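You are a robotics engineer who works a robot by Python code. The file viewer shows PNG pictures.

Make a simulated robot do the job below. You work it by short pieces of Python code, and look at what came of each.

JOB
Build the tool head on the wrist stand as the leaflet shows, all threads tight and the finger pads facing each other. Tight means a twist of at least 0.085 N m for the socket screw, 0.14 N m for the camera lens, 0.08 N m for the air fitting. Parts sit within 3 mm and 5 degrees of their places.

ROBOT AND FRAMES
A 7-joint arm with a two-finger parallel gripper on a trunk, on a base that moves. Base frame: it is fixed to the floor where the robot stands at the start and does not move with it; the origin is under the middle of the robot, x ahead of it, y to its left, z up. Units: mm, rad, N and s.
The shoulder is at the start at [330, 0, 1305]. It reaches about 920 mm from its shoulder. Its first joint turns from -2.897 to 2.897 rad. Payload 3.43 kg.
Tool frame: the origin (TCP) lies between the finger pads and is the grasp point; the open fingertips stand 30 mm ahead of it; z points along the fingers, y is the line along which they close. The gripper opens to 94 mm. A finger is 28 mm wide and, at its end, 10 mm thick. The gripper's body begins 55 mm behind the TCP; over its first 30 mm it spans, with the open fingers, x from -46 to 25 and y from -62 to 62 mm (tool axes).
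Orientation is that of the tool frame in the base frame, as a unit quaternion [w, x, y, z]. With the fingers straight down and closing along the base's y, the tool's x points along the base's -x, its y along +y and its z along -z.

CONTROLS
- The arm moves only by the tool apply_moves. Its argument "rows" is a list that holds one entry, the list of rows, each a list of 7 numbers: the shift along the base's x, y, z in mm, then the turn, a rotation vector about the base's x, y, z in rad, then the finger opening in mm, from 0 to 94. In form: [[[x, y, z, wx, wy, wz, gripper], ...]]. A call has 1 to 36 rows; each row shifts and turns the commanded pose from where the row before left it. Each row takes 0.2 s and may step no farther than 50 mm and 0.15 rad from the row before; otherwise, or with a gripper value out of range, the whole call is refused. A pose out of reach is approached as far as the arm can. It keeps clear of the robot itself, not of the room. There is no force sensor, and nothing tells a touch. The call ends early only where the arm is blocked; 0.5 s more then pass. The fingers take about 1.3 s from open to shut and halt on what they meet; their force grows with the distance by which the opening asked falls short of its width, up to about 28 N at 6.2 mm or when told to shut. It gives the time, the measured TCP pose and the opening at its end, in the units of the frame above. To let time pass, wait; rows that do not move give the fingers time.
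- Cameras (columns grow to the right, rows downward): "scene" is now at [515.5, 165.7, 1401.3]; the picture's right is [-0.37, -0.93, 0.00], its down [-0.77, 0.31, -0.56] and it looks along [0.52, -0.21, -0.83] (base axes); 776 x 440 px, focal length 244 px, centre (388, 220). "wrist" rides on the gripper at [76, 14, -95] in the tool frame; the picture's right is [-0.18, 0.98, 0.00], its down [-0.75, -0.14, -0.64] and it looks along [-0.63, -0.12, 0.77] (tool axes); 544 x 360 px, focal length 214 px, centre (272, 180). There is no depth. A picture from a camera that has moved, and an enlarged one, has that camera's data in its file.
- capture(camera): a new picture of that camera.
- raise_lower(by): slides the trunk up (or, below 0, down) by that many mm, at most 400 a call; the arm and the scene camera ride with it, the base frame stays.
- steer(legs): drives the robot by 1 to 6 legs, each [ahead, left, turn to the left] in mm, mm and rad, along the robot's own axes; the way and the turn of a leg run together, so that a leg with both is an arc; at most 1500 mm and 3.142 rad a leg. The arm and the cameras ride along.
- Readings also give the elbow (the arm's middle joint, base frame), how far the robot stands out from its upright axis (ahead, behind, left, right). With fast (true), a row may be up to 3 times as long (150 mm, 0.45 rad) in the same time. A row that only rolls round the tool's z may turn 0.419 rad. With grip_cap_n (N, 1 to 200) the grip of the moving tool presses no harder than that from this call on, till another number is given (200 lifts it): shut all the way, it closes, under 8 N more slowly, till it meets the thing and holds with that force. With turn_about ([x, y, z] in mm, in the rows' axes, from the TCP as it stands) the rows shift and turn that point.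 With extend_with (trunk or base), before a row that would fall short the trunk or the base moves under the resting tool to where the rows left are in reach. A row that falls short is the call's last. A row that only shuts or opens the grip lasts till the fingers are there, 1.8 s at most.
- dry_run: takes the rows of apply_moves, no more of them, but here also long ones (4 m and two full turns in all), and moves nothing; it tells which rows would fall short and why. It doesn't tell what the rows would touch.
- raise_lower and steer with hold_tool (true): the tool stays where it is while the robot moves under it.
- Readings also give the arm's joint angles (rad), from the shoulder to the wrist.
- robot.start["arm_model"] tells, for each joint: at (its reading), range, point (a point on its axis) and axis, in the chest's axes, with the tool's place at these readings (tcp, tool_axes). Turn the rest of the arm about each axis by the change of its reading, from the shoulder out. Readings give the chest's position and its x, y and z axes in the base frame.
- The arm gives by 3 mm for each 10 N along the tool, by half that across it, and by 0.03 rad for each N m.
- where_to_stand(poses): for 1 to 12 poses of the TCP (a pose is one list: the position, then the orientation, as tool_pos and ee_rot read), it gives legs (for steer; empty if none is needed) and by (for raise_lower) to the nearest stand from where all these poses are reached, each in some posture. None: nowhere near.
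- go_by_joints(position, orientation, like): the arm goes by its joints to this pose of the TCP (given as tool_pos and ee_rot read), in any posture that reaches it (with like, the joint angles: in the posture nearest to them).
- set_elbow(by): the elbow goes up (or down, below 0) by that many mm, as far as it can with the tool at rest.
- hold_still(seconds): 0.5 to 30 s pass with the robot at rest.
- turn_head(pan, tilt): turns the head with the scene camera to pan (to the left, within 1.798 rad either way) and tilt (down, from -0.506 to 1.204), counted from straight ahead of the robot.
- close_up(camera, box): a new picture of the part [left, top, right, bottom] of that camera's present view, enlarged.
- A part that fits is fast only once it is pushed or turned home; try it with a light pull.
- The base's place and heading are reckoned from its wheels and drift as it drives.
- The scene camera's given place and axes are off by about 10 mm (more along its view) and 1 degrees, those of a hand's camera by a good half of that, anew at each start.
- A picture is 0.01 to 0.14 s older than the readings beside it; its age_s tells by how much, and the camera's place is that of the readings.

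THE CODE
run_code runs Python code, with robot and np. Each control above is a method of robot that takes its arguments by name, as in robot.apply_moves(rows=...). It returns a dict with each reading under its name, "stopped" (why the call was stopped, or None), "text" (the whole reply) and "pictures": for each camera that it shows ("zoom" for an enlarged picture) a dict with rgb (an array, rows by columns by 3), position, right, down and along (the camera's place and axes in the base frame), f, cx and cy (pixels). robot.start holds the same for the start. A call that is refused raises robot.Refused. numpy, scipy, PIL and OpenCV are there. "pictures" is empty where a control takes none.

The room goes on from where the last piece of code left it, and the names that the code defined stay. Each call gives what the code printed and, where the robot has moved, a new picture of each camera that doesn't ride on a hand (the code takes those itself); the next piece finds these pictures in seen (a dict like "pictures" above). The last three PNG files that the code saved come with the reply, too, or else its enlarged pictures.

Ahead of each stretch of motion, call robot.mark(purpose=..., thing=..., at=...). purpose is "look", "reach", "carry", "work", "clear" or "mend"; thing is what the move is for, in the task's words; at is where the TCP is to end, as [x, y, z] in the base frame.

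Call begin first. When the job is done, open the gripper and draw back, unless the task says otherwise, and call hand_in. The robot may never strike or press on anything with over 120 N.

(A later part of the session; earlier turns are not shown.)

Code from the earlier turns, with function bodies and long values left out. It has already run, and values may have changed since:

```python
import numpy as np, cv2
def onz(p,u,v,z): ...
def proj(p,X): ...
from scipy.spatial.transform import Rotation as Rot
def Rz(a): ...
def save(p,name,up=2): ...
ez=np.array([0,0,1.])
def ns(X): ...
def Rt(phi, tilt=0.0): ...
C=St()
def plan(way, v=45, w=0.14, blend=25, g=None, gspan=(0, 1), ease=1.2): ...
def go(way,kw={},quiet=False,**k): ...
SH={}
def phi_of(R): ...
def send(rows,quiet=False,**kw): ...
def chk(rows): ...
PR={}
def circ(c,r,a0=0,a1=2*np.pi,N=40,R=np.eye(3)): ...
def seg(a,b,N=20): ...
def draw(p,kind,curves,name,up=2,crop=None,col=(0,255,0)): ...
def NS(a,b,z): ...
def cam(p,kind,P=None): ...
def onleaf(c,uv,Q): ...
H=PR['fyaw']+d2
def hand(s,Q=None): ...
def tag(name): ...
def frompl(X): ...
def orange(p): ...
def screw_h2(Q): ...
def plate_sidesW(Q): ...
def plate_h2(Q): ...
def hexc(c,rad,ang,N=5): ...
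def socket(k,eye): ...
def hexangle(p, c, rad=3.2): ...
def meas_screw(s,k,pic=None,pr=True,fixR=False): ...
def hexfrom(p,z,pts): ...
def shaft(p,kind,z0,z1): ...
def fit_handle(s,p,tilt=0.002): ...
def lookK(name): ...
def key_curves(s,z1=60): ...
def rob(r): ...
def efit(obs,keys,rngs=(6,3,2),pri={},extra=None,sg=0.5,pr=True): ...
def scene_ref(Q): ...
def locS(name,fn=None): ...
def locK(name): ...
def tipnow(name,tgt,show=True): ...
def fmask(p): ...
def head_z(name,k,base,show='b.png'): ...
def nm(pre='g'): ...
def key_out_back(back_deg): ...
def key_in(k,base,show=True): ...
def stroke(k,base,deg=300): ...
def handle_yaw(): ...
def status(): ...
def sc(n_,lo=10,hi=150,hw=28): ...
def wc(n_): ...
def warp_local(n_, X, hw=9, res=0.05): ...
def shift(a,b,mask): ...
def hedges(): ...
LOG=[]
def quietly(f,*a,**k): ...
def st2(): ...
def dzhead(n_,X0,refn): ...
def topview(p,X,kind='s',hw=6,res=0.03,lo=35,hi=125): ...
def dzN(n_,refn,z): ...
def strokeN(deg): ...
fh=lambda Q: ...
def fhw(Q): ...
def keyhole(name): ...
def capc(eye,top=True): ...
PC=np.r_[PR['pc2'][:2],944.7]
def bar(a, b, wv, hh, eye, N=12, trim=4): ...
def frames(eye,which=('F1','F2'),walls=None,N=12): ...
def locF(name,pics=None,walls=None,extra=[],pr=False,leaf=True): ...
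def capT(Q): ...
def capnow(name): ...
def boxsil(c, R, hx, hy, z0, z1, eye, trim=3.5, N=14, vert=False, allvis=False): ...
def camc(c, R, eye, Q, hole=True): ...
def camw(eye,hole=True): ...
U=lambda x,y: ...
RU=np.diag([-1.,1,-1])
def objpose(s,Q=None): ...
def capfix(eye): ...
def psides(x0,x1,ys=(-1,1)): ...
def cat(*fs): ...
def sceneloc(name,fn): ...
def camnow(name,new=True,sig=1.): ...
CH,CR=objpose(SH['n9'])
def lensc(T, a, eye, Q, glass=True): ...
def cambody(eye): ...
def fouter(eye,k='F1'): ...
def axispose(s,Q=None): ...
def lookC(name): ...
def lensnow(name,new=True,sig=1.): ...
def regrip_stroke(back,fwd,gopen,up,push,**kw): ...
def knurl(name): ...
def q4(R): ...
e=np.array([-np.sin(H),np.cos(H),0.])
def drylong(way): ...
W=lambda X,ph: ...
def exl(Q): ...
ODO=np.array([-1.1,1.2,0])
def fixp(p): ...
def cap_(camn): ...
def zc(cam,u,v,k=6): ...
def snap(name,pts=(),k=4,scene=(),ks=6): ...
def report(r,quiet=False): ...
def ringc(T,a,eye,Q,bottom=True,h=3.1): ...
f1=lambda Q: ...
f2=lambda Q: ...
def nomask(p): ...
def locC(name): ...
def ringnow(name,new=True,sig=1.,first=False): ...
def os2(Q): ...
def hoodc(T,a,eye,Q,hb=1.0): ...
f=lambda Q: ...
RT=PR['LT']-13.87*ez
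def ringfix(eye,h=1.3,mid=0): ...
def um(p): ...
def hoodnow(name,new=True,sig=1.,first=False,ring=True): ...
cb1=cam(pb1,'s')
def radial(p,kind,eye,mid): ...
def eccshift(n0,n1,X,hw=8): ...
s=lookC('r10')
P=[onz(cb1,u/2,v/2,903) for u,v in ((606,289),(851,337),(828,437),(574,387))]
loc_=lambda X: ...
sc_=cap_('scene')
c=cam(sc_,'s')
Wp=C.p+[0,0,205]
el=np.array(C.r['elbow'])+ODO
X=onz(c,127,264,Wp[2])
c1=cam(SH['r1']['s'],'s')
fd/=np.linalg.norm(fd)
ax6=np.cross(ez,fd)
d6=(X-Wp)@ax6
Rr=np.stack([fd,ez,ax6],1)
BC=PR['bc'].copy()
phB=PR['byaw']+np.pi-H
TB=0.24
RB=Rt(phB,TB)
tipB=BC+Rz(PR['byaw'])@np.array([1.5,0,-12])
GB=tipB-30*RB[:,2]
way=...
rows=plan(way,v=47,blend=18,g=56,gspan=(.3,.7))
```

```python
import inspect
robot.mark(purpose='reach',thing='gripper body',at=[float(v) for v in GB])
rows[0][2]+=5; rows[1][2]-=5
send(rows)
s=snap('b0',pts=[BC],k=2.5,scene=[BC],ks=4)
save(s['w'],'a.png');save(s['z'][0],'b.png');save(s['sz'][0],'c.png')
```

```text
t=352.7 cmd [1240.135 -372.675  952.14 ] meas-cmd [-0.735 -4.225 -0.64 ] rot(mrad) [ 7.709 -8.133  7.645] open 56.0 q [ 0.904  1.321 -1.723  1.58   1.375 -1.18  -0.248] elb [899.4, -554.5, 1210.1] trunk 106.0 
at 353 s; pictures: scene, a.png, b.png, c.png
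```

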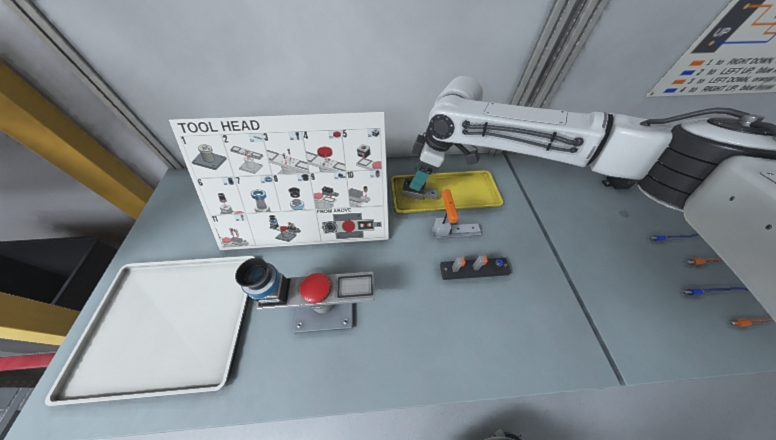

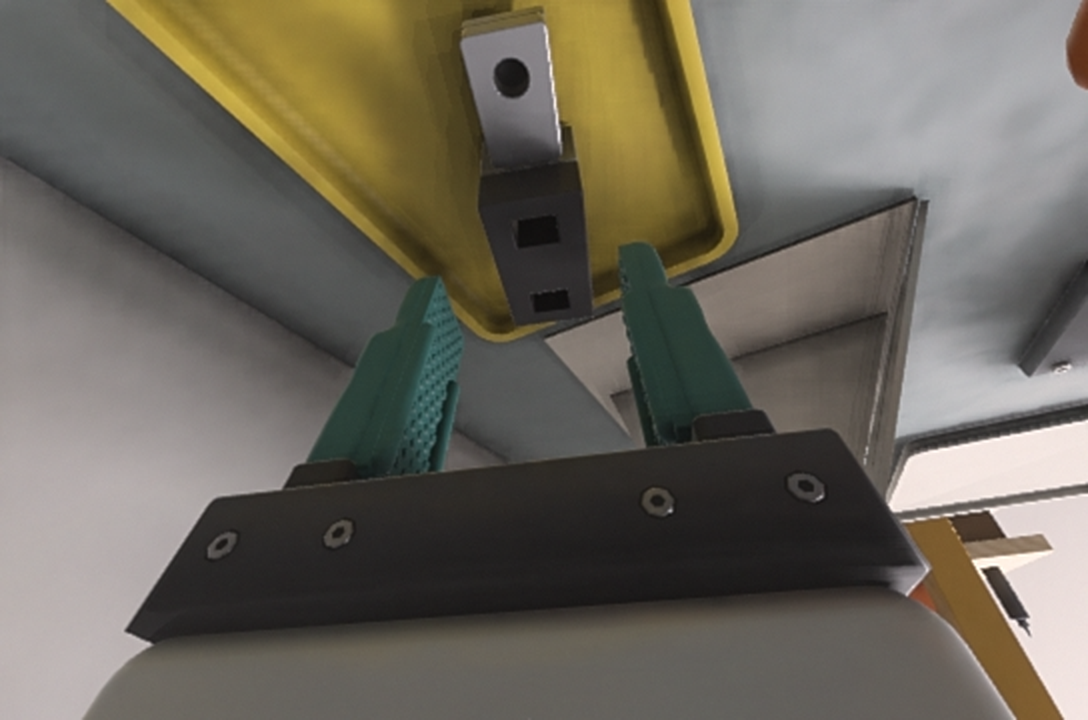

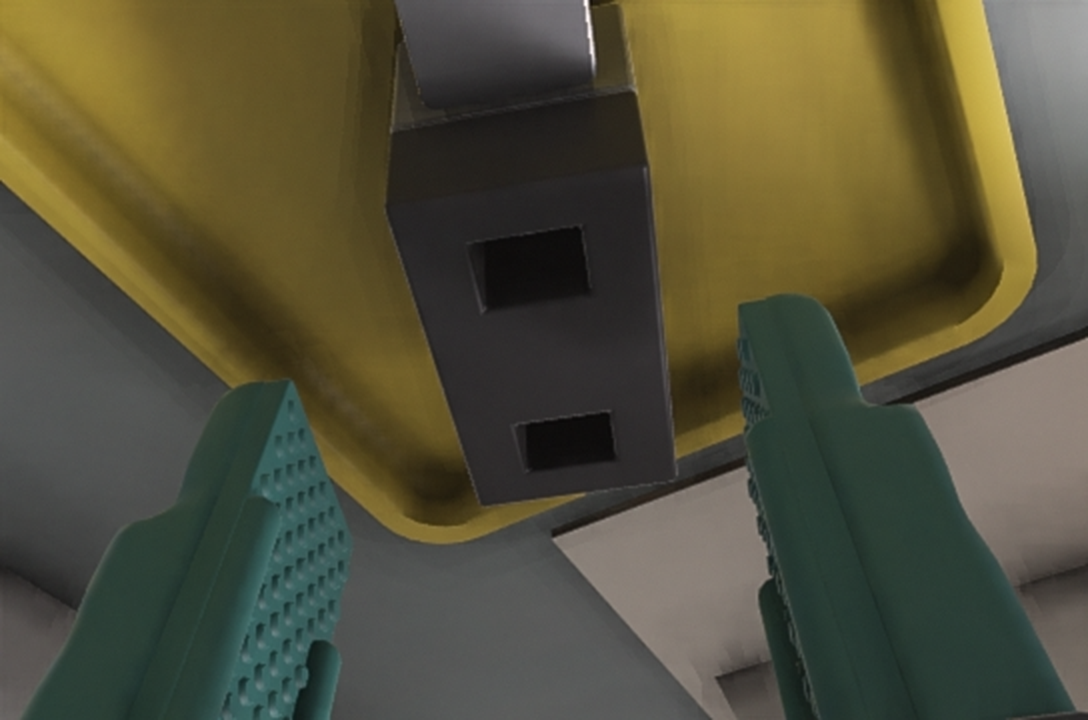

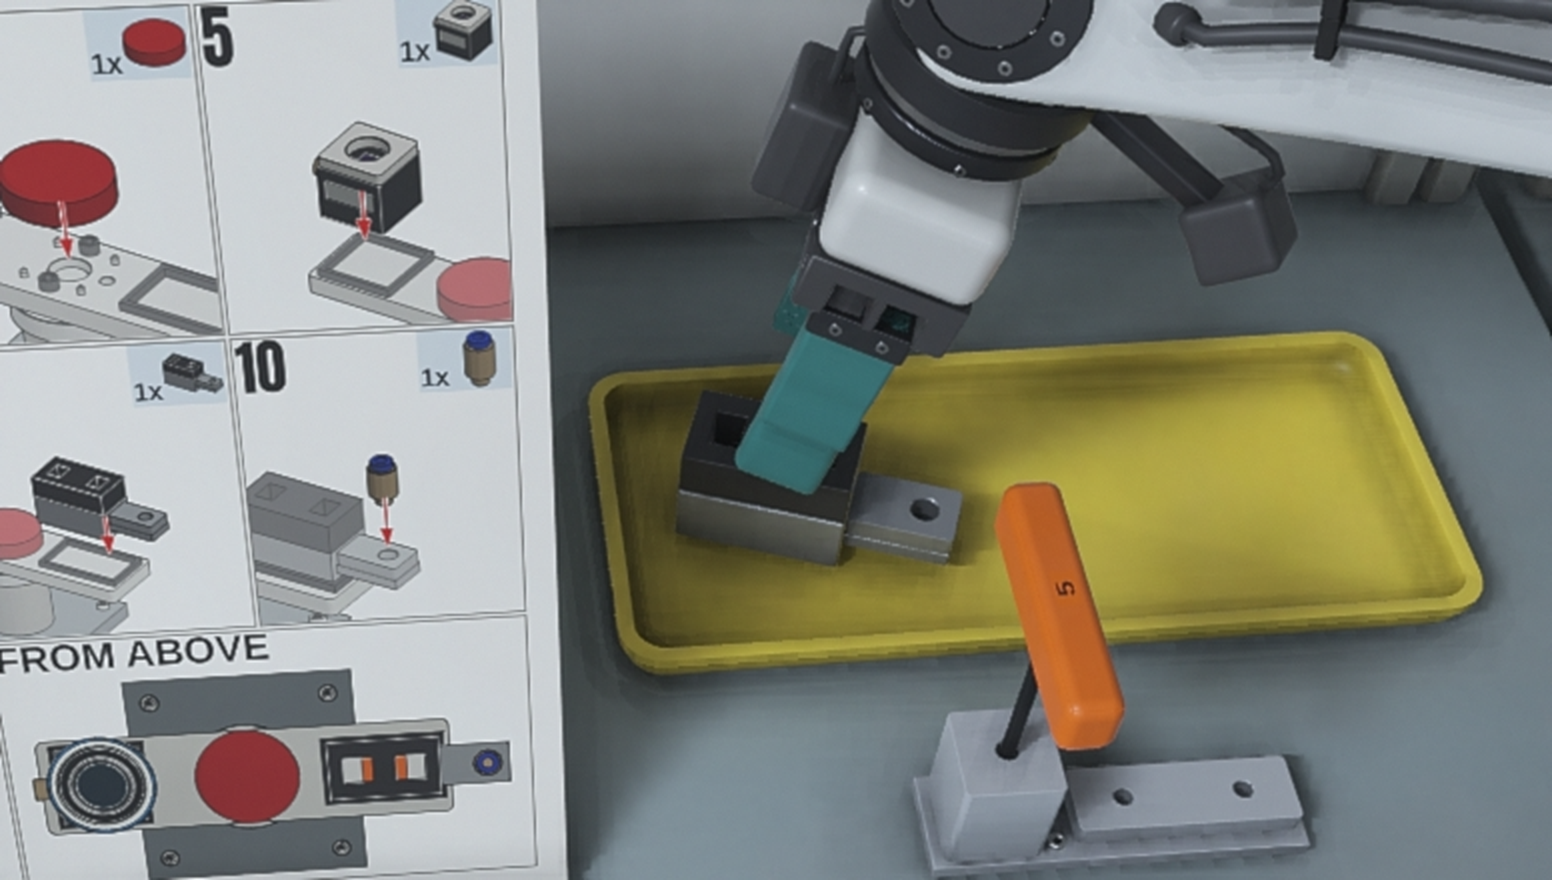

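```python
s=tag('b0')
s['z2']=zc('wrist',260,40,3); s['z2']['shot']='d_b0'
print({k:PR[k] for k in PR if k.startswith('b')}, PR['F2'],PR['Fw'],PR['Fh'])
def bodyedges(c,R,eye,Q,which=('top','holes','tab','low')):
    hx,hy=Q['bd']; L=[]
    if 'top' in which: L+=[x for x in [seg([-hx+3,hy,0],[hx-3,hy,0],20),seg([-hx+3,-hy,0],[hx-3,-hy,0],20),seg([hx,-hy+3,0],[hx,hy-3,0],14),seg([-hx,-hy+3,0],[-hx,hy-3,0],14)]]
    if 'holes' in which:
        x0,a,b=Q['bh']
        for sx in (-1,1):
            L+=[seg([sx*x0-a,-b+1.5,0],[sx*x0-a,b-1.5,0],8),seg([sx*x0+a,-b+1.5,0],[sx*x0+a,b-1.5,0],8),seg([sx*x0-a+1.5,b,0],[sx*x0+a-1.5,b,0],8),seg([sx*x0-a+1.5,-b,0],[sx*x0+a-1.5,-b,0],8)]
    if 'tab' in which:
        x1,ty,tz,xh,rh=Q['btab']
        L+=[seg([hx+6,ty,tz],[x1-3,ty,tz],14),seg([hx+6,-ty,tz],[x1-3,-ty,tz],14),seg([x1,-ty+3,tz],[x1,ty-3,tz],10),circ([xh,0,tz],rh,N=24)]
    return [x@R.T+c for x in L]
PR['bd']=np.array([30.,17.]);PR['bh']=np.array([17,5.6,7.5]);PR['btab']=np.array([68,12,-19,56,4.6])
print(PR['byaw'],np.degrees(PR['byaw']),phB)
bf=lambda Q:bodyedges(Q['bc'],Rz(float(np.ravel(Q['byaw'])[0])),None,Q)
draw(s['z'][0],'w',bf(PR),'a.png');draw(s['z2'],'w',bf(PR),'b.png')
print(hand(s)[0]-s['cp'], Rot.from_matrix(hand(s)[1]@s['cR'].T).as_rotvec()*1000)
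```

```text
{'body_hole': array([1211.421, -409.097,  884.226]), 'body_c': array([1240.164, -399.435,  901.341]), 'body_b': array([1215.136, -381.209,  859.71 ]), 'bc': array([1245.256, -365.727,  903.   ]), 'byaw': np.float64(-2.2059628217041602)} [ 40.85 107.35 -20.1   20.1 ] 2.55 4.8
-2.2059628217041602 -126.3923594464185 1.235691356759021
[-0.602 -3.967 -0.618] [ 6.51  -8.605  6.507]
at 353 s; pictures: a.png, b.png
```

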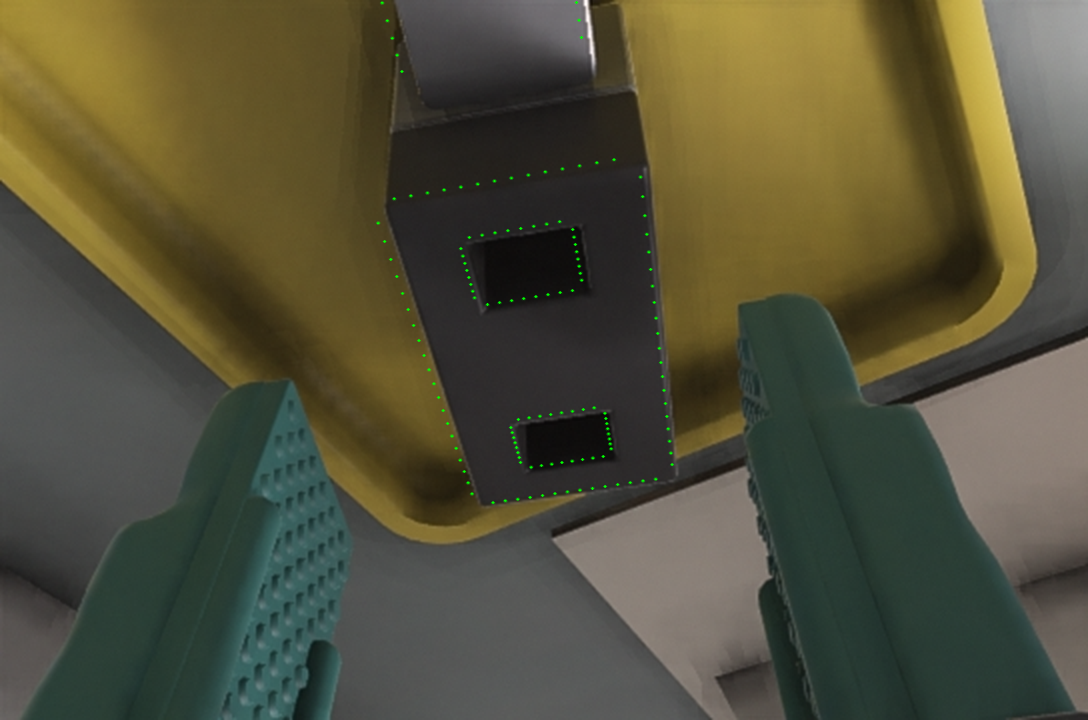

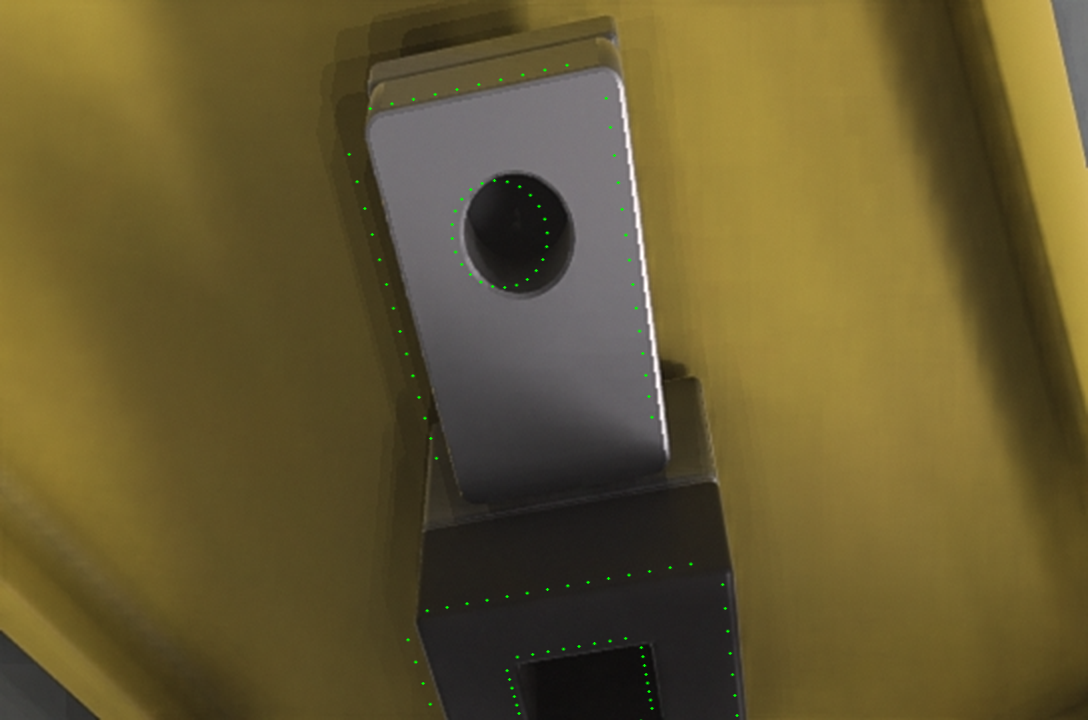

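```python
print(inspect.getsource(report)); print(type(LOG),len(LOG)); print(LOG[-1] if isinstance(LOG,list) else None)
print(C.r['text'])
z=zc('scene',450,125,3); save(z,'a.png')
PR['byaw']=np.atleast_1d(PR['byaw']).astype(float)
PR['bc0']=PR['bc'].copy()
PR['bc']=PR['bc']+np.array([-.8,.6,0])
bf=lambda Q:bodyedges(Q['bc'],Rz(Q['byaw'][0]),None,Q)
bf1=lambda Q:bodyedges(Q['bc'],Rz(Q['byaw'][0]),None,Q,('top','holes'))
bf2=lambda Q:bodyedges(Q['bc'],Rz(Q['byaw'][0]),None,Q,('tab',))
efit([(s['z'][0],'w',bf1)],['bc','byaw'],rngs=(8,5,3),pri={'bc':(PR['bc'].copy(),np.array([5,5,1.]))})
efit([(s['z'][0],'w',bf1),(s['z2'],'w',bf2)],['bc','byaw','bh','btab'],rngs=(10,6,3,2),pri={'bc':(PR['bc'].copy(),np.array([5,5,1.])),'btab':(np.array([68,12,-19,56,5.]),np.array([2,1,1,2,1.]))})
draw(s['z'][0],'w',bf(PR),'b.png');draw(s['z2'],'w',bf(PR),'c.png')
```

```text
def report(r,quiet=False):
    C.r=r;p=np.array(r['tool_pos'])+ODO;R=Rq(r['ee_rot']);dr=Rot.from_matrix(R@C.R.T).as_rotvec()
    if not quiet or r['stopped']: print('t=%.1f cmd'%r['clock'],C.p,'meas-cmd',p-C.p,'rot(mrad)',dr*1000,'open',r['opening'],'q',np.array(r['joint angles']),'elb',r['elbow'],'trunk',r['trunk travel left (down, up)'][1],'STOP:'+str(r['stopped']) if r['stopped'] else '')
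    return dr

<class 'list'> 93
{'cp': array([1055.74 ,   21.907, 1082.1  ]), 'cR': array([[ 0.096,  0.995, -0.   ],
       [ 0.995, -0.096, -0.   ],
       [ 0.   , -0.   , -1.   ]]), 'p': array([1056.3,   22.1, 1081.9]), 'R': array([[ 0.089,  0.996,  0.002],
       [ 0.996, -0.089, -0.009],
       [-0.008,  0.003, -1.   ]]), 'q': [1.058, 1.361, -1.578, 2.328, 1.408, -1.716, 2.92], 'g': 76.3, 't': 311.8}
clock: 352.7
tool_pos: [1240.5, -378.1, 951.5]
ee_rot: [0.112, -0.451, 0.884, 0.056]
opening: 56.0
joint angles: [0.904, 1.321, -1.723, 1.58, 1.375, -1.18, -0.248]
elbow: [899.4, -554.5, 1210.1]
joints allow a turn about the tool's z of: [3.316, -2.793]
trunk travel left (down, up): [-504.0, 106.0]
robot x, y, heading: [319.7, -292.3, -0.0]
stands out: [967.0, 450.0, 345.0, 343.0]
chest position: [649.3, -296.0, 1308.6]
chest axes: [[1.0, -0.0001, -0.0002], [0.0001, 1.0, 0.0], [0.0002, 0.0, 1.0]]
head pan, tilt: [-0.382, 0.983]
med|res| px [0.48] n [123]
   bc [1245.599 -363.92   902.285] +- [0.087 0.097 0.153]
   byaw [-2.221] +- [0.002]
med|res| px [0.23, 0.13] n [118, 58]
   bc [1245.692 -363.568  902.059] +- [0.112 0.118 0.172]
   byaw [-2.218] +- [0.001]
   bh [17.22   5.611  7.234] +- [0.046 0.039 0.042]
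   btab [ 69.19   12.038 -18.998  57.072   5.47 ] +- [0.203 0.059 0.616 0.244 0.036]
at 353 s; pictures: a.png, b.png, c.png
```

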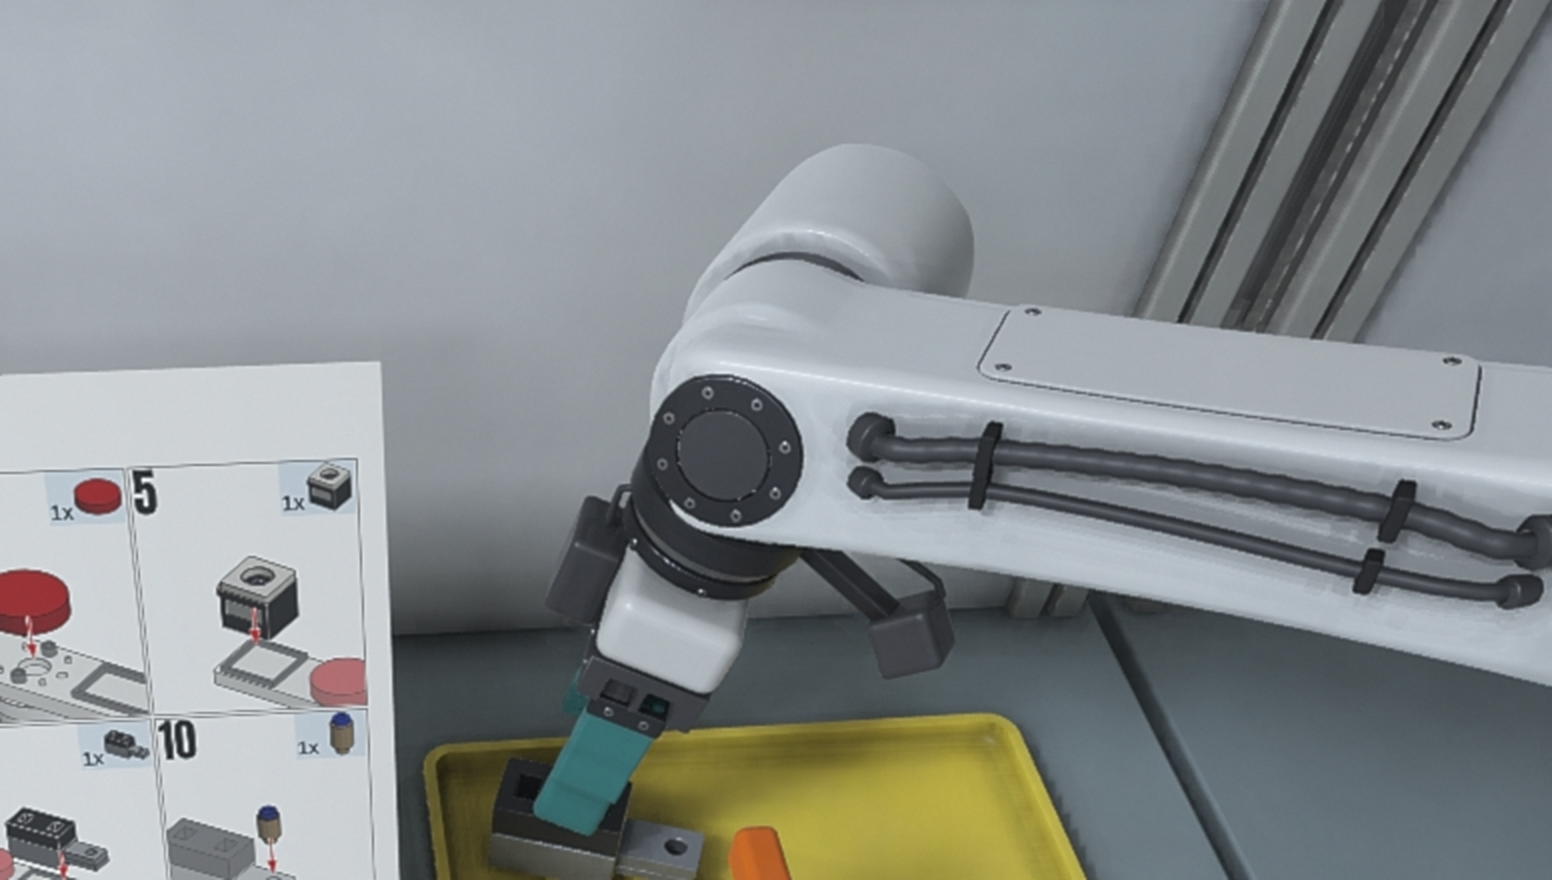

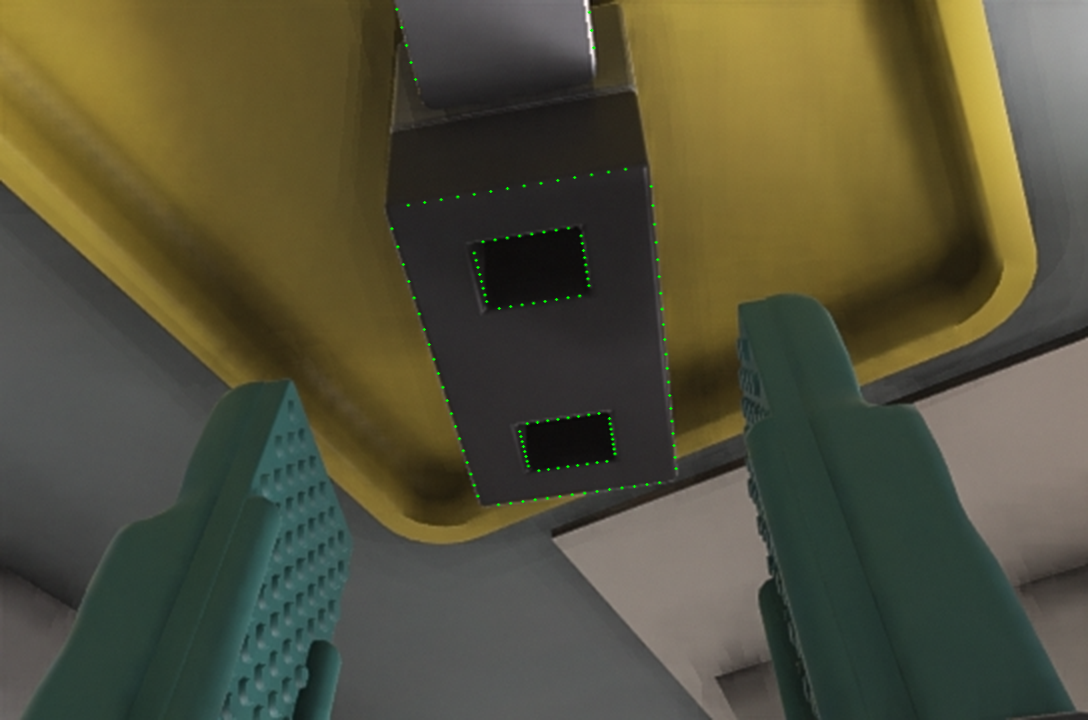

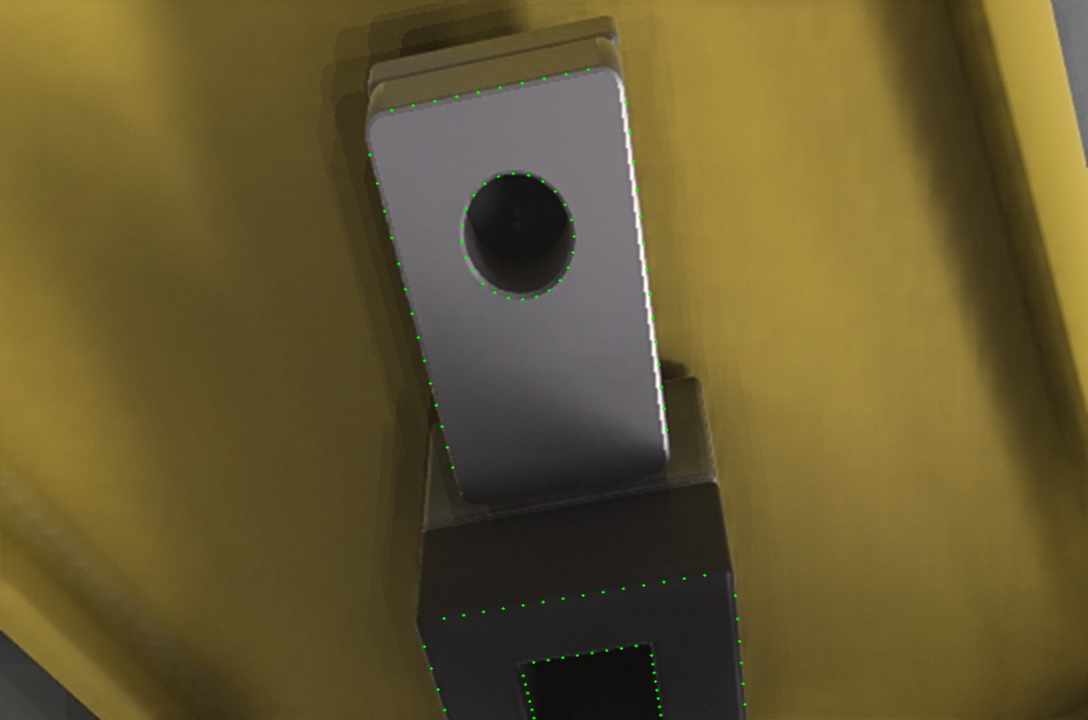

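```python
BC=PR['bc'].copy(); BC[2]=902.6
phB=PR['byaw'][0]-(-2.2059628217041602)+1.235691356759021
RB=Rt(phB,TB); ux=np.array([np.cos(PR['byaw'][0]),np.sin(PR['byaw'][0]),0])
tip=BC+ux*2.0+[0,0,-13.]
GB=tip-30*RB[:,2]
print(np.degrees(phB),GB,RB[:,0],ux)
robot.mark(purpose='reach',thing='gripper body',at=[float(v) for v in GB])
go([(GB+[0,0,1.0],RB)],v=18,g=50)
s=snap('b1',pts=[BC+[0,0,-5]],k=2.5,scene=[BC],ks=6); tag('b1')
s['z2']=zc('wrist',*proj(cam(s['w'],'w'),BC+ux*45+[0,0,-19]),2.5); s['z2']['shot']='d_b1'
draw(s['z'][0],'w',bf(PR),'a.png');draw(s['z2'],'w',bf(PR),'b.png');save(s['sz'][0],'c.png')
```

```text
70.12718835723648 [1240.188 -370.855  918.74 ] [-0.585 -0.775 -0.238] [-0.603 -0.798  0.   ]
t=353.9 cmd [1240.188 -370.855  919.74 ] meas-cmd [-1.488 -1.545 -1.54 ] rot(mrad) [ 7.743 -5.119  6.177] open 50.1 q [ 0.885  1.267 -1.747  1.531  1.33  -1.147 -0.25 ] elb [899.2, -544.1, 1194.9] trunk 106.0
at 354 s; pictures: scene, a.png, b.png, c.png
```

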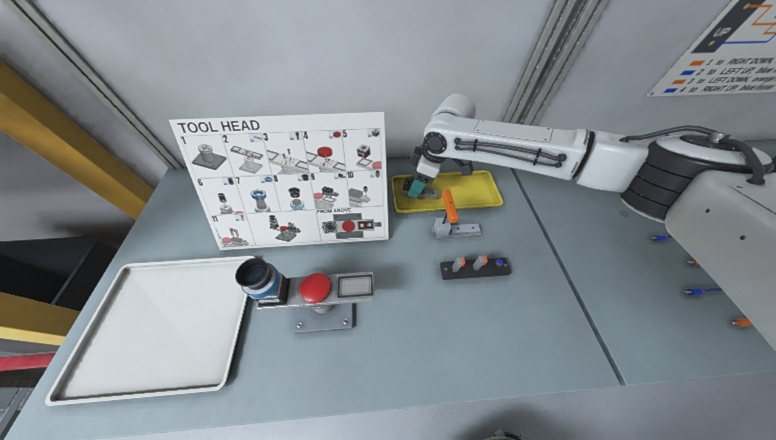

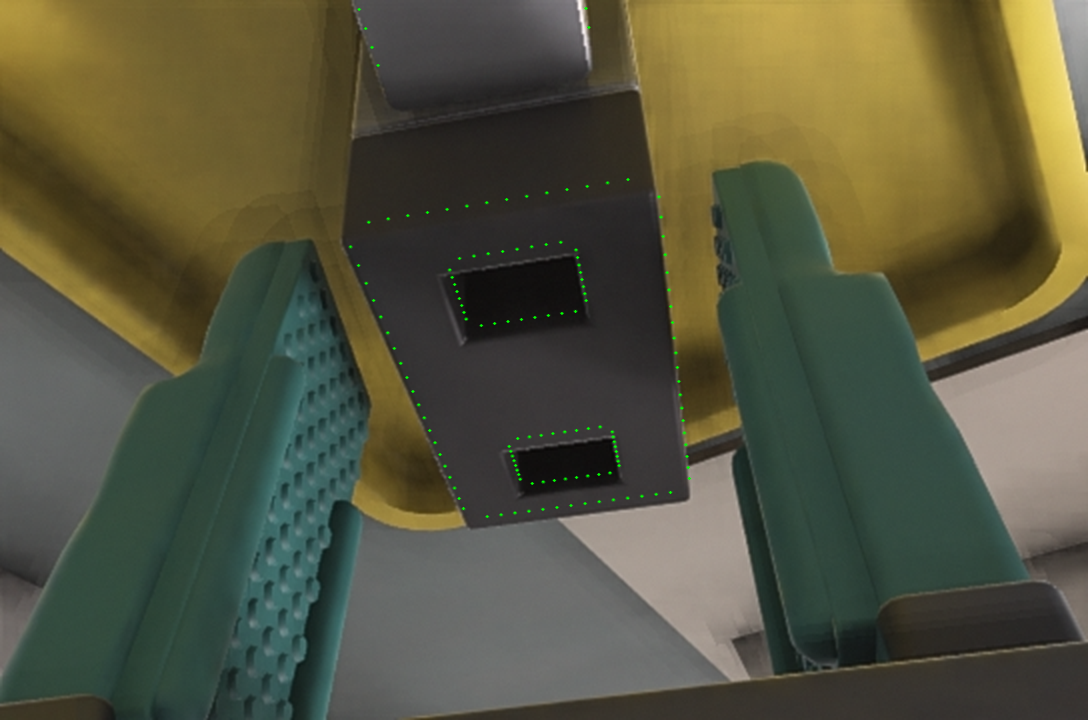

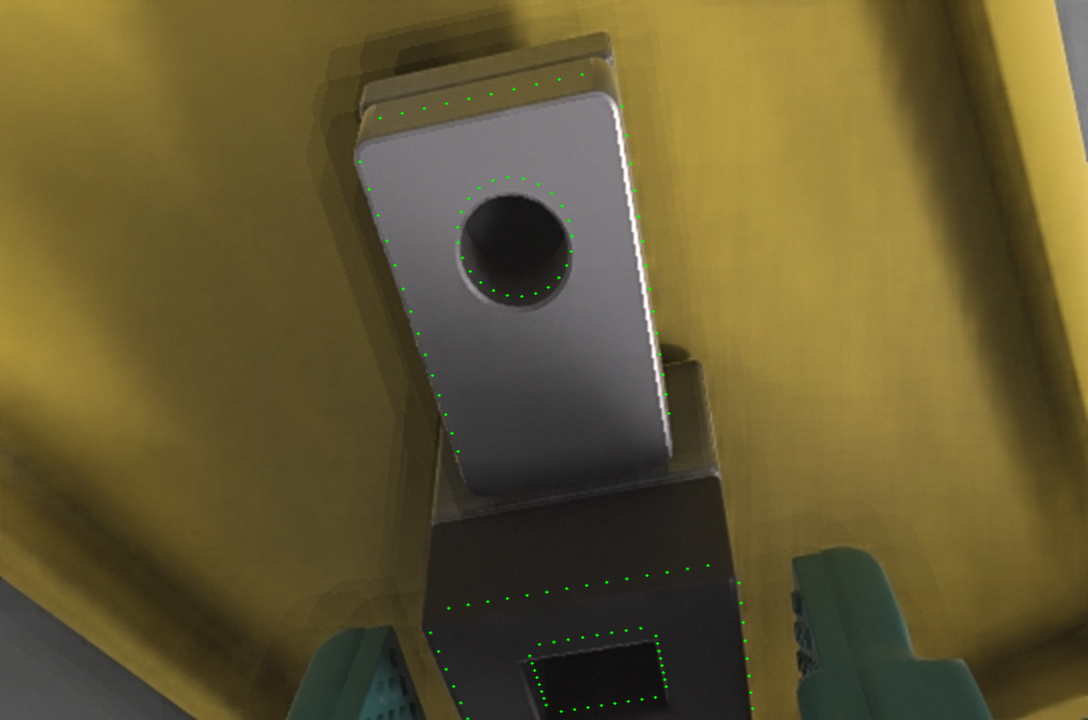

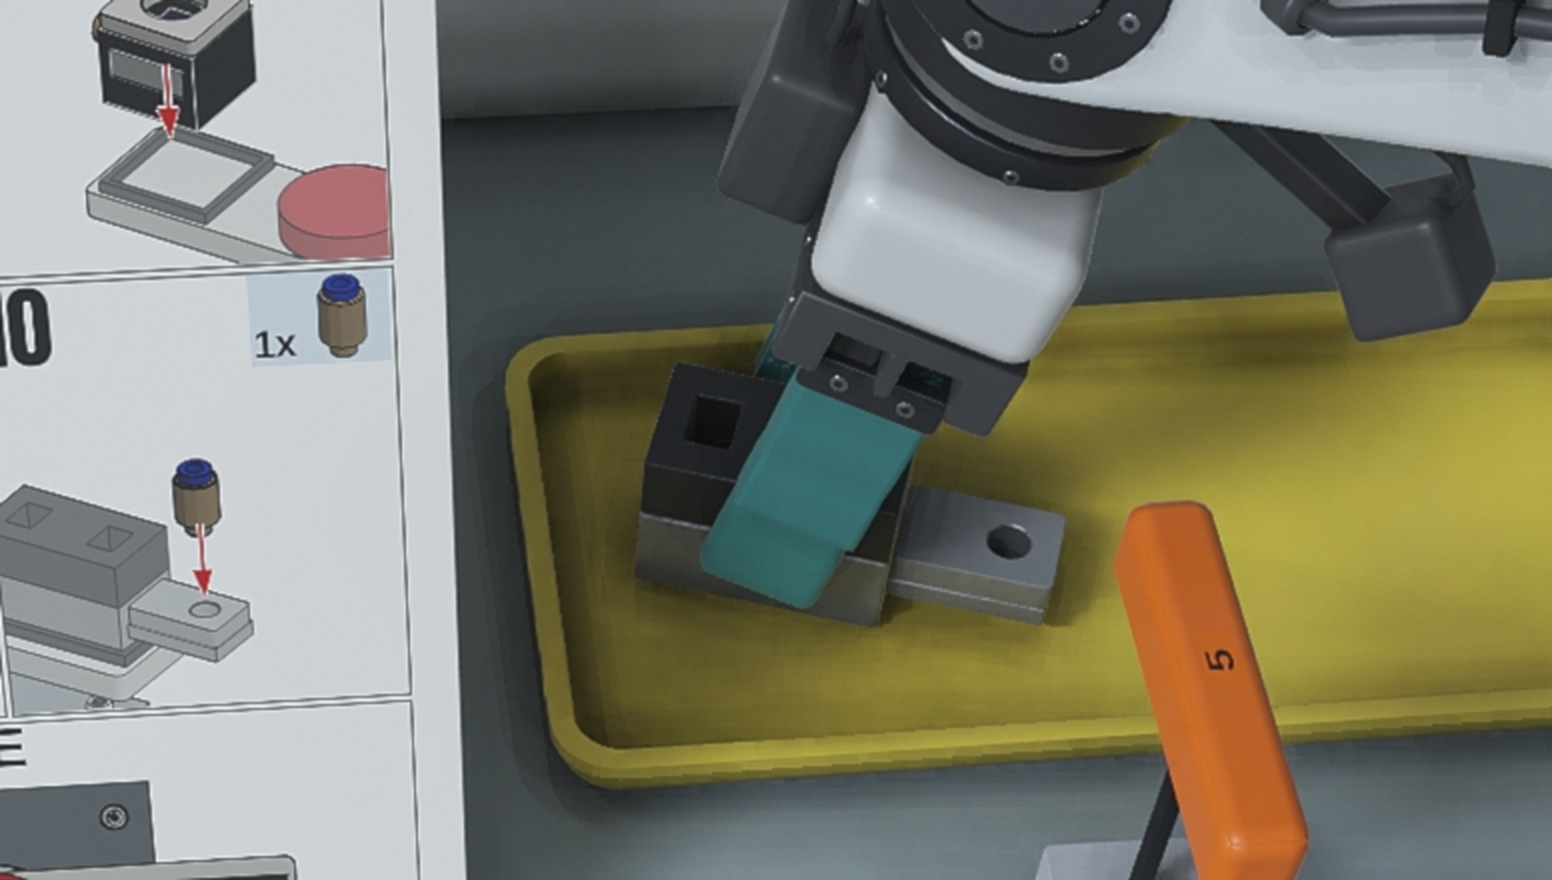

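```python
s0=SH['b0'];s1=SH['b1']
PR['d_b1']=np.r_[ux[:2]*1.8,0,0,0,0]
obs=[(s1['z'][0],'w',bf1),(s1['z2'],'w',bf2)]
efit(obs,['d_b1'],rngs=(8,5,3),pri={'d_b1':(np.zeros(6),np.array([2,2,2,4,4,4]))})
obs+=[(s0['z'][0],'w',bf1),(s0['z2'],'w',bf2)]
efit(obs,['d_b1','d_b0','bc','byaw','bh','btab','bd'],rngs=(4,3,2),pri={'d_b1':(np.zeros(6),np.array([.7,.7,.7,2,2,2])),'d_b0':(np.zeros(6),np.array([1.5,1.5,1.5,3,3,3])),'bd':(np.array([30,17.]),np.array([1,.3]))})
t,R=hand(s1);print('body in tool',R.T@(PR['bc']-t),'rot',Rot.from_matrix(R.T@Rz(PR['byaw'][0])@RU).as_rotvec(), 'tip-body',Rz(PR['byaw'][0]).T@(t+30*R[:,2]-PR['bc']))
draw(s1['z'][0],'w',bf(PR),'a.png');draw(s1['z2'],'w',bf(PR),'b.png')
```

```text
med|res| px [0.23, 0.23] n [118, 60]
   d_b1 [-1.005 -0.411 -0.186 -1.815 -1.309 -0.737] +- [0.216 0.186 0.158 1.565 1.972 0.85 ]
med|res| px [0.1, 0.14, 0.13, 0.12] n [110, 60, 117, 59]
   d_b1 [-0.172 -0.088 -0.014 -0.615  0.66  -0.125] +- [0.637 0.637 0.642 1.632 1.671 1.697]
   d_b0 [0.823 0.399 0.068 2.003 0.148 0.253] +- [0.687 0.68  0.778 2.17  2.185 1.823]
   bc [1246.544 -362.86   901.958] +- [1.293 1.318 1.536]
   byaw [-2.216] +- [0.002]
   bh [17.28   5.645  7.292] +- [0.26  0.088 0.112]
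   btab [ 69.196  12.103 -19.721  57.013   5.505] +- [1.035 0.184 0.472 0.861 0.086]
   bd [29.863 17.023] +- [0.45  0.253]
body in tool [-7.115  0.915 17.762] rot [-0.392 -0.001 -3.113] tip-body [  3.85    0.949 -13.623]
at 354 s; pictures: a.png, b.png
```

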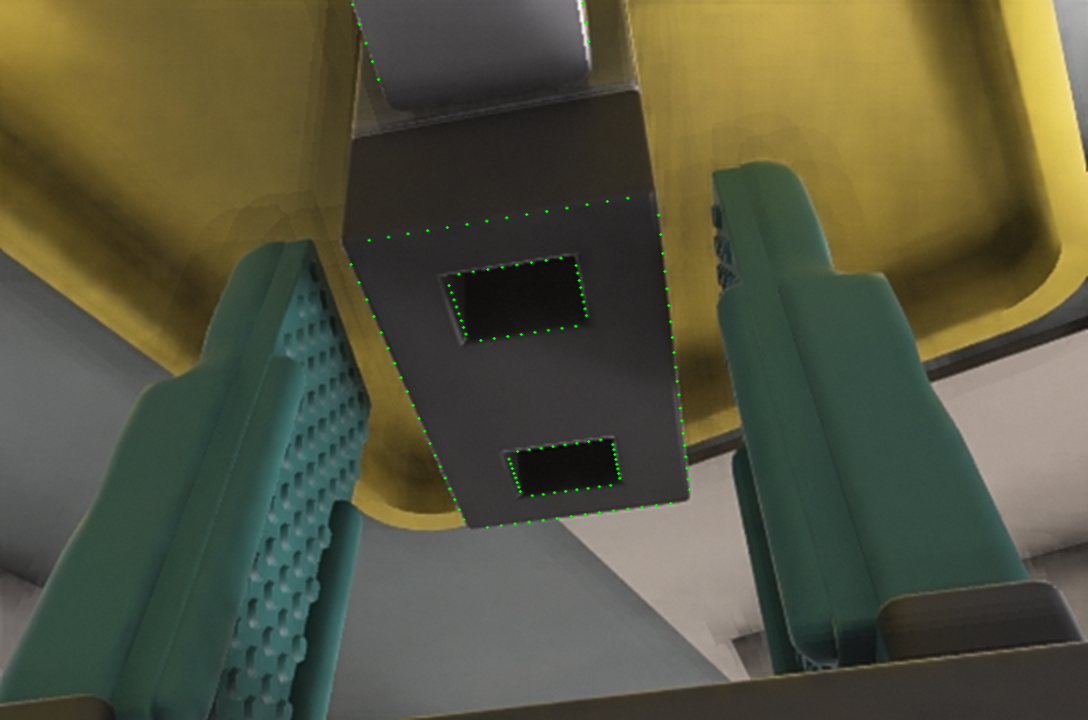

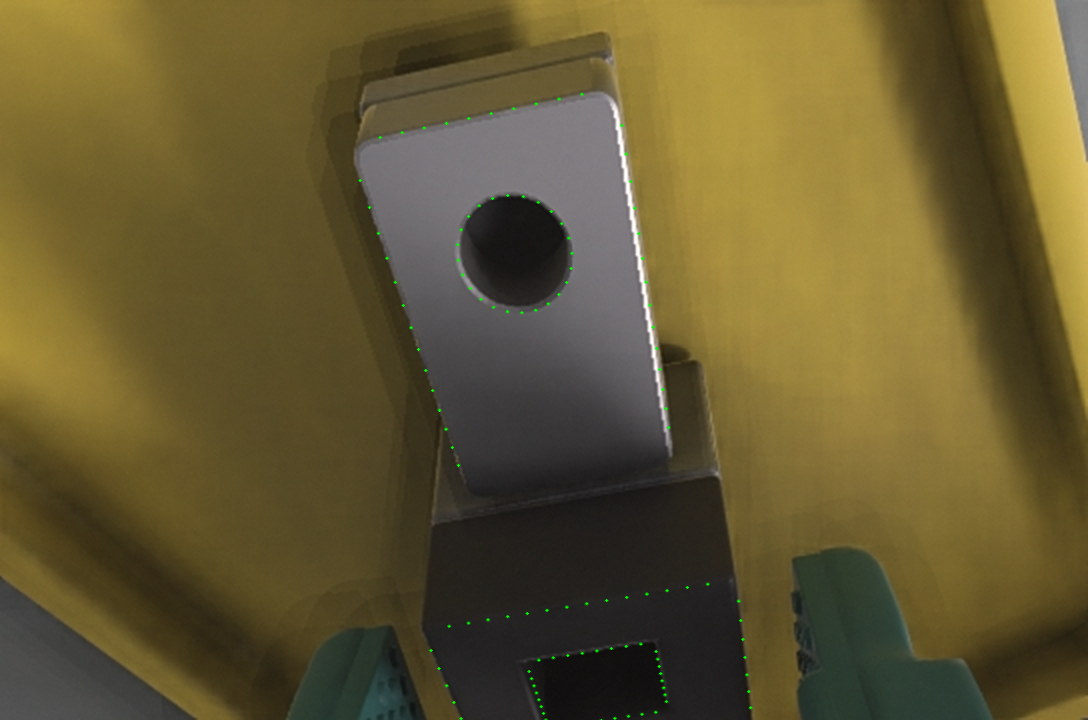

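```python
uy=np.array([-ux[1],ux[0],0])
d=-0.9*uy
send([[d[0],d[1],0,0,0,0,40],[0,0,0,0,0,0,0]],grip_cap_n=200)
s=snap('b2',pts=[BC+[0,0,-5]],k=2.5); tag('b2')
s['z2']=zc('wrist',*proj(cam(s['w'],'w'),BC+ux*45+[0,0,-19]),2.5); s['z2']['shot']='d_b2'
t,R=hand(s1);PR['op']=R.T@(PR['bc']-t);PR['op'][1]=0
RUB=RU@Rz(np.pi)
PR['or']=Rot.from_matrix(R.T@Rz(PR['byaw'][0])@RUB.T).as_rotvec()
def bpose(s,Q=None):
    Q=PR if Q is None else Q;t,R=hand(s,Q);return t+R@Q['op'],R@Rot.from_rotvec(Q['or']).as_matrix()@RUB
def bheld(s,which):
    return lambda Q:bodyedges(*bpose(s,Q),None,Q,which)
print(PR['op'],PR['or'])
efit([(s['z'][0],'w',bheld(s,('top','holes'))),(s['z2'],'w',bheld(s,('tab',)))],['op','or'],rngs=(6,3,2))
draw(s['z'][0],'w',bheld(s,('top','holes','tab'))(PR),'a.png');draw(s['z2'],'w',bheld(s,('top','holes','tab'))(PR),'b.png')
print(bpose(s))
```

```text
t=355.1 cmd [1239.47  -370.312  919.74 ] meas-cmd [-0.47  -3.188 -0.54 ] rot(mrad) [ 7.743 -5.119  6.177] open 33.7 q [ 0.887  1.267 -1.747  1.534  1.33  -1.148 -0.248] elb [897.9, -546.0, 1194.4] trunk 106.0 
[-7.115  0.    17.762] [-0.001  0.251  0.004]
med|res| px [0.15, 0.2] n [86, 58]
   op [-7.127 -0.309 18.517] +- [0.024 0.028 0.053]
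   or [-0.003  0.25   0.001] +- [0.003 0.001 0.001]
(array([1248.4  , -363.967,  902.312]), array([[-0.597,  0.802,  0.002],
       [-0.802, -0.597, -0.005],
       [-0.003, -0.004,  1.   ]]))
at 355 s; pictures: scene, a.png, b.png
```

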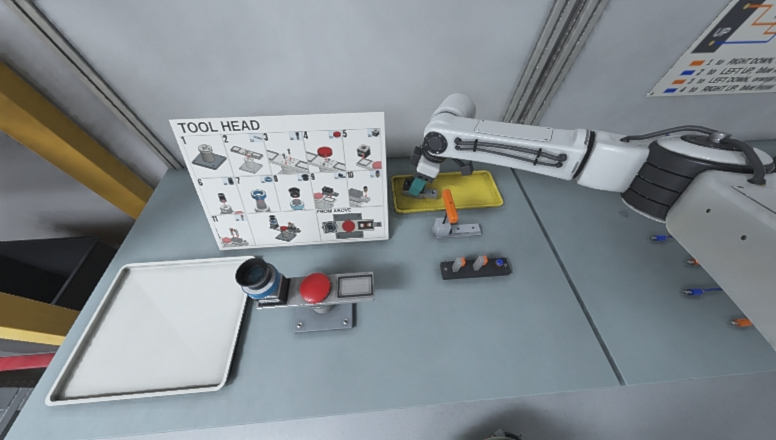

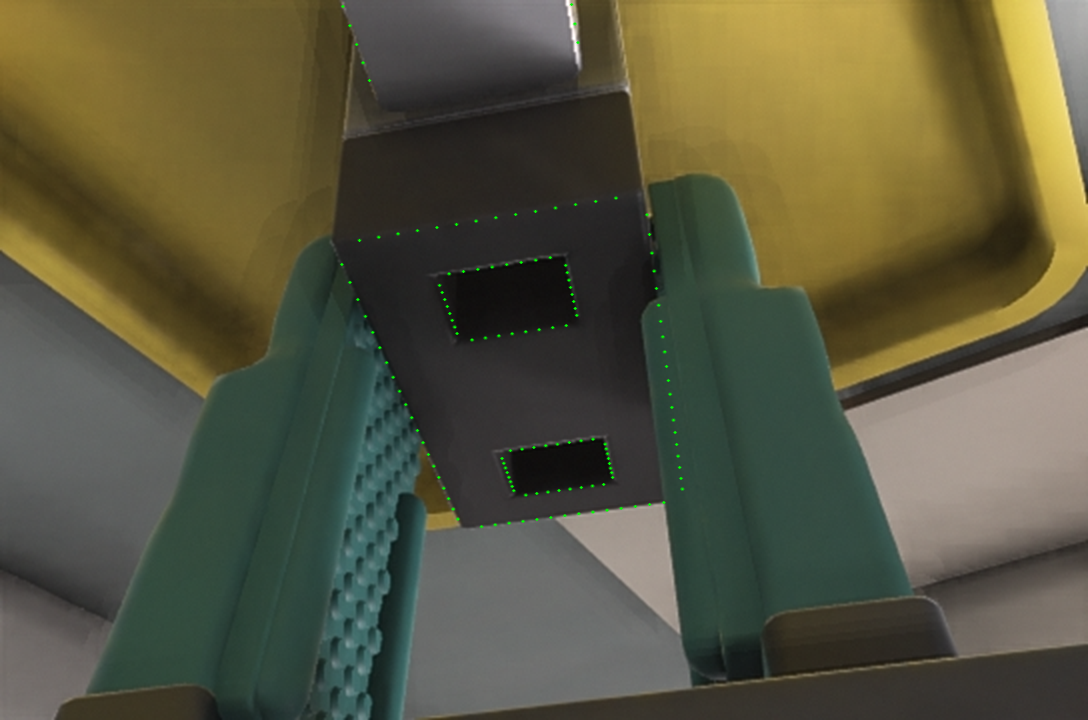

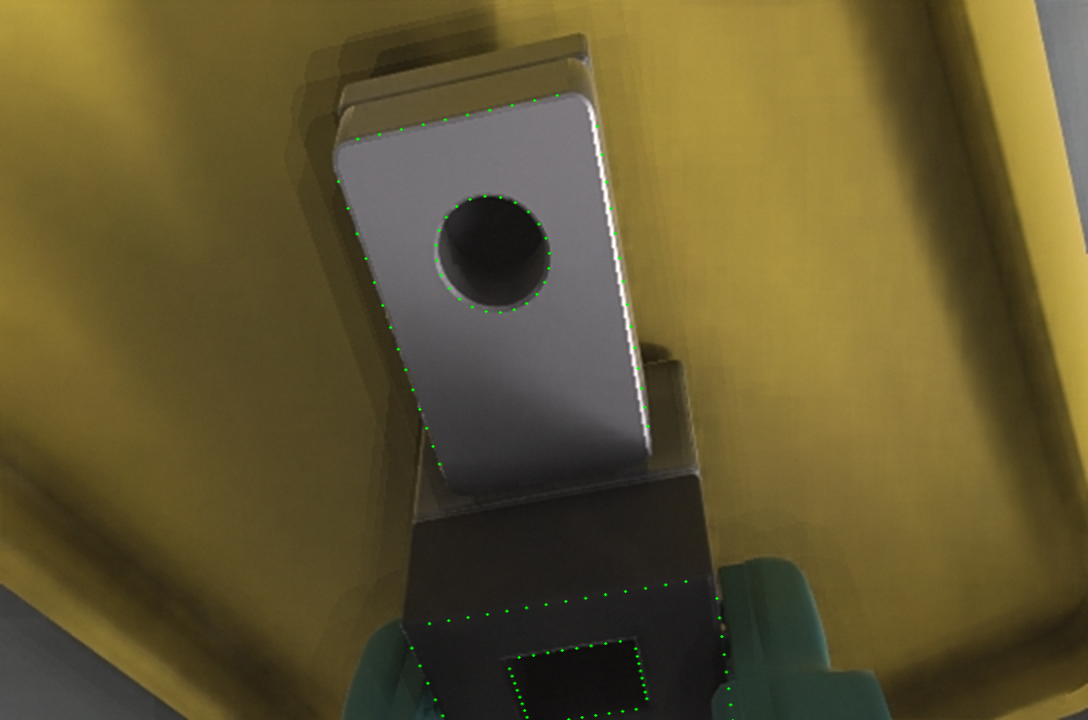

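```python
PR['op']=np.array([-7.12,-0.2,18.2]);
Rpl=Rz(float(np.ravel(PR['pyaw2'])[0]))
print(frompl([74.1,0,41]),Rpl[:,0],-e)
def btarget(h,dx=0,dy=0):
    Rb=Rot.from_rotvec(PR['or']).as_matrix()@RUB
    R=Rpl@Rb.T; return frompl([74.1+dx,dy,41+h])-R@PR['op'],R
PT,RP=btarget(14)
print(PT,np.degrees(phi_of(RP)),RP)
way=[(C.p+[0,0,45],C.R),(NS(1262,10,1035),C.R),(NS(1190,22,1068),Rt(phB+.08,TB)),(NS(1080,130,1068),Rt(phB+.25,TB)),(PT+[0,0,22],RP),(PT+[0,0,1],RP)]
rows=plan(way,v=42,blend=22)
P=C.p+np.cumsum(np.array(rows)[:,:3],0)
print(np.round([np.r_[ns(p)[:2],p[2]] for p in P],0)); chk(rows)
```

```text
[1011.645 -123.472  985.741] [-0.293 -0.956 -0.   ] [-0.296 -0.955 -0.   ]
[1008.086 -134.3   1015.618] 90.27483671453936 [[-0.282 -0.957  0.075]
 [-0.927  0.292  0.235]
 [-0.247 -0.003 -0.969]]
[[1294.   13.  936.]
 [1289.   12.  975.]
 [1273.   11. 1011.]
 [1250.   12. 1040.]
 [1214.   18. 1057.]
 [1181.   31. 1068.]
 [1153.   59. 1068.]
 [1124.   86. 1068.]
 [1096.  114. 1068.]
 [1066.  137. 1062.]
 [1032.  154. 1049.]
 [1005.  169. 1031.]
 [1003.  170. 1017.]]
at 355 s; pictures: scene
```

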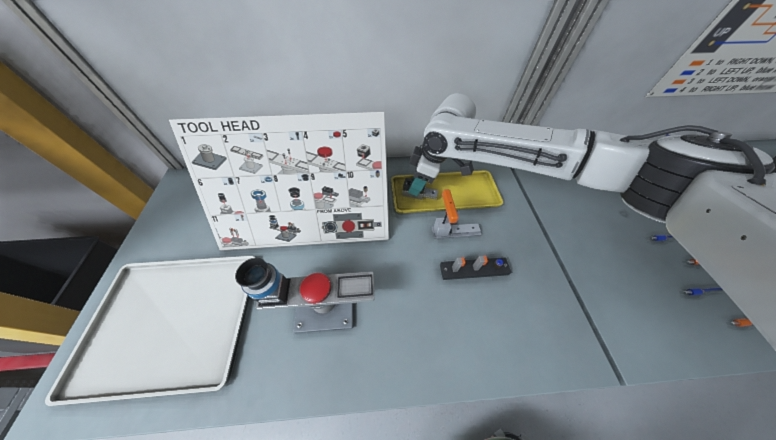

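```python
robot.mark(purpose='carry',thing='gripper body',at=[float(v) for v in btarget(0)[0]])
send(rows)
F2c=frompl([74.1,0,0])
s=snap('b3',pts=[frompl([100,0,20])],k=2.5,scene=[frompl([85,0,20])],ks=6); tag('b3')
save(s['w'],'a.png');save(s['z'][0],'b.png');save(s['sz'][0],'c.png')
```

```text
t=358.2 cmd [1008.086 -134.3   1016.618] meas-cmd [ 0.214 -2.1   -0.518] rot(mrad) [ 5.915 -1.225  2.24 ] open 33.7 q [ 0.785  1.339 -1.829  2.429  1.122 -1.349  0.405] elb [926.2, -522.1, 1217.6] trunk 106.0
at 358 s; pictures: scene, a.png, b.png, c.png
```

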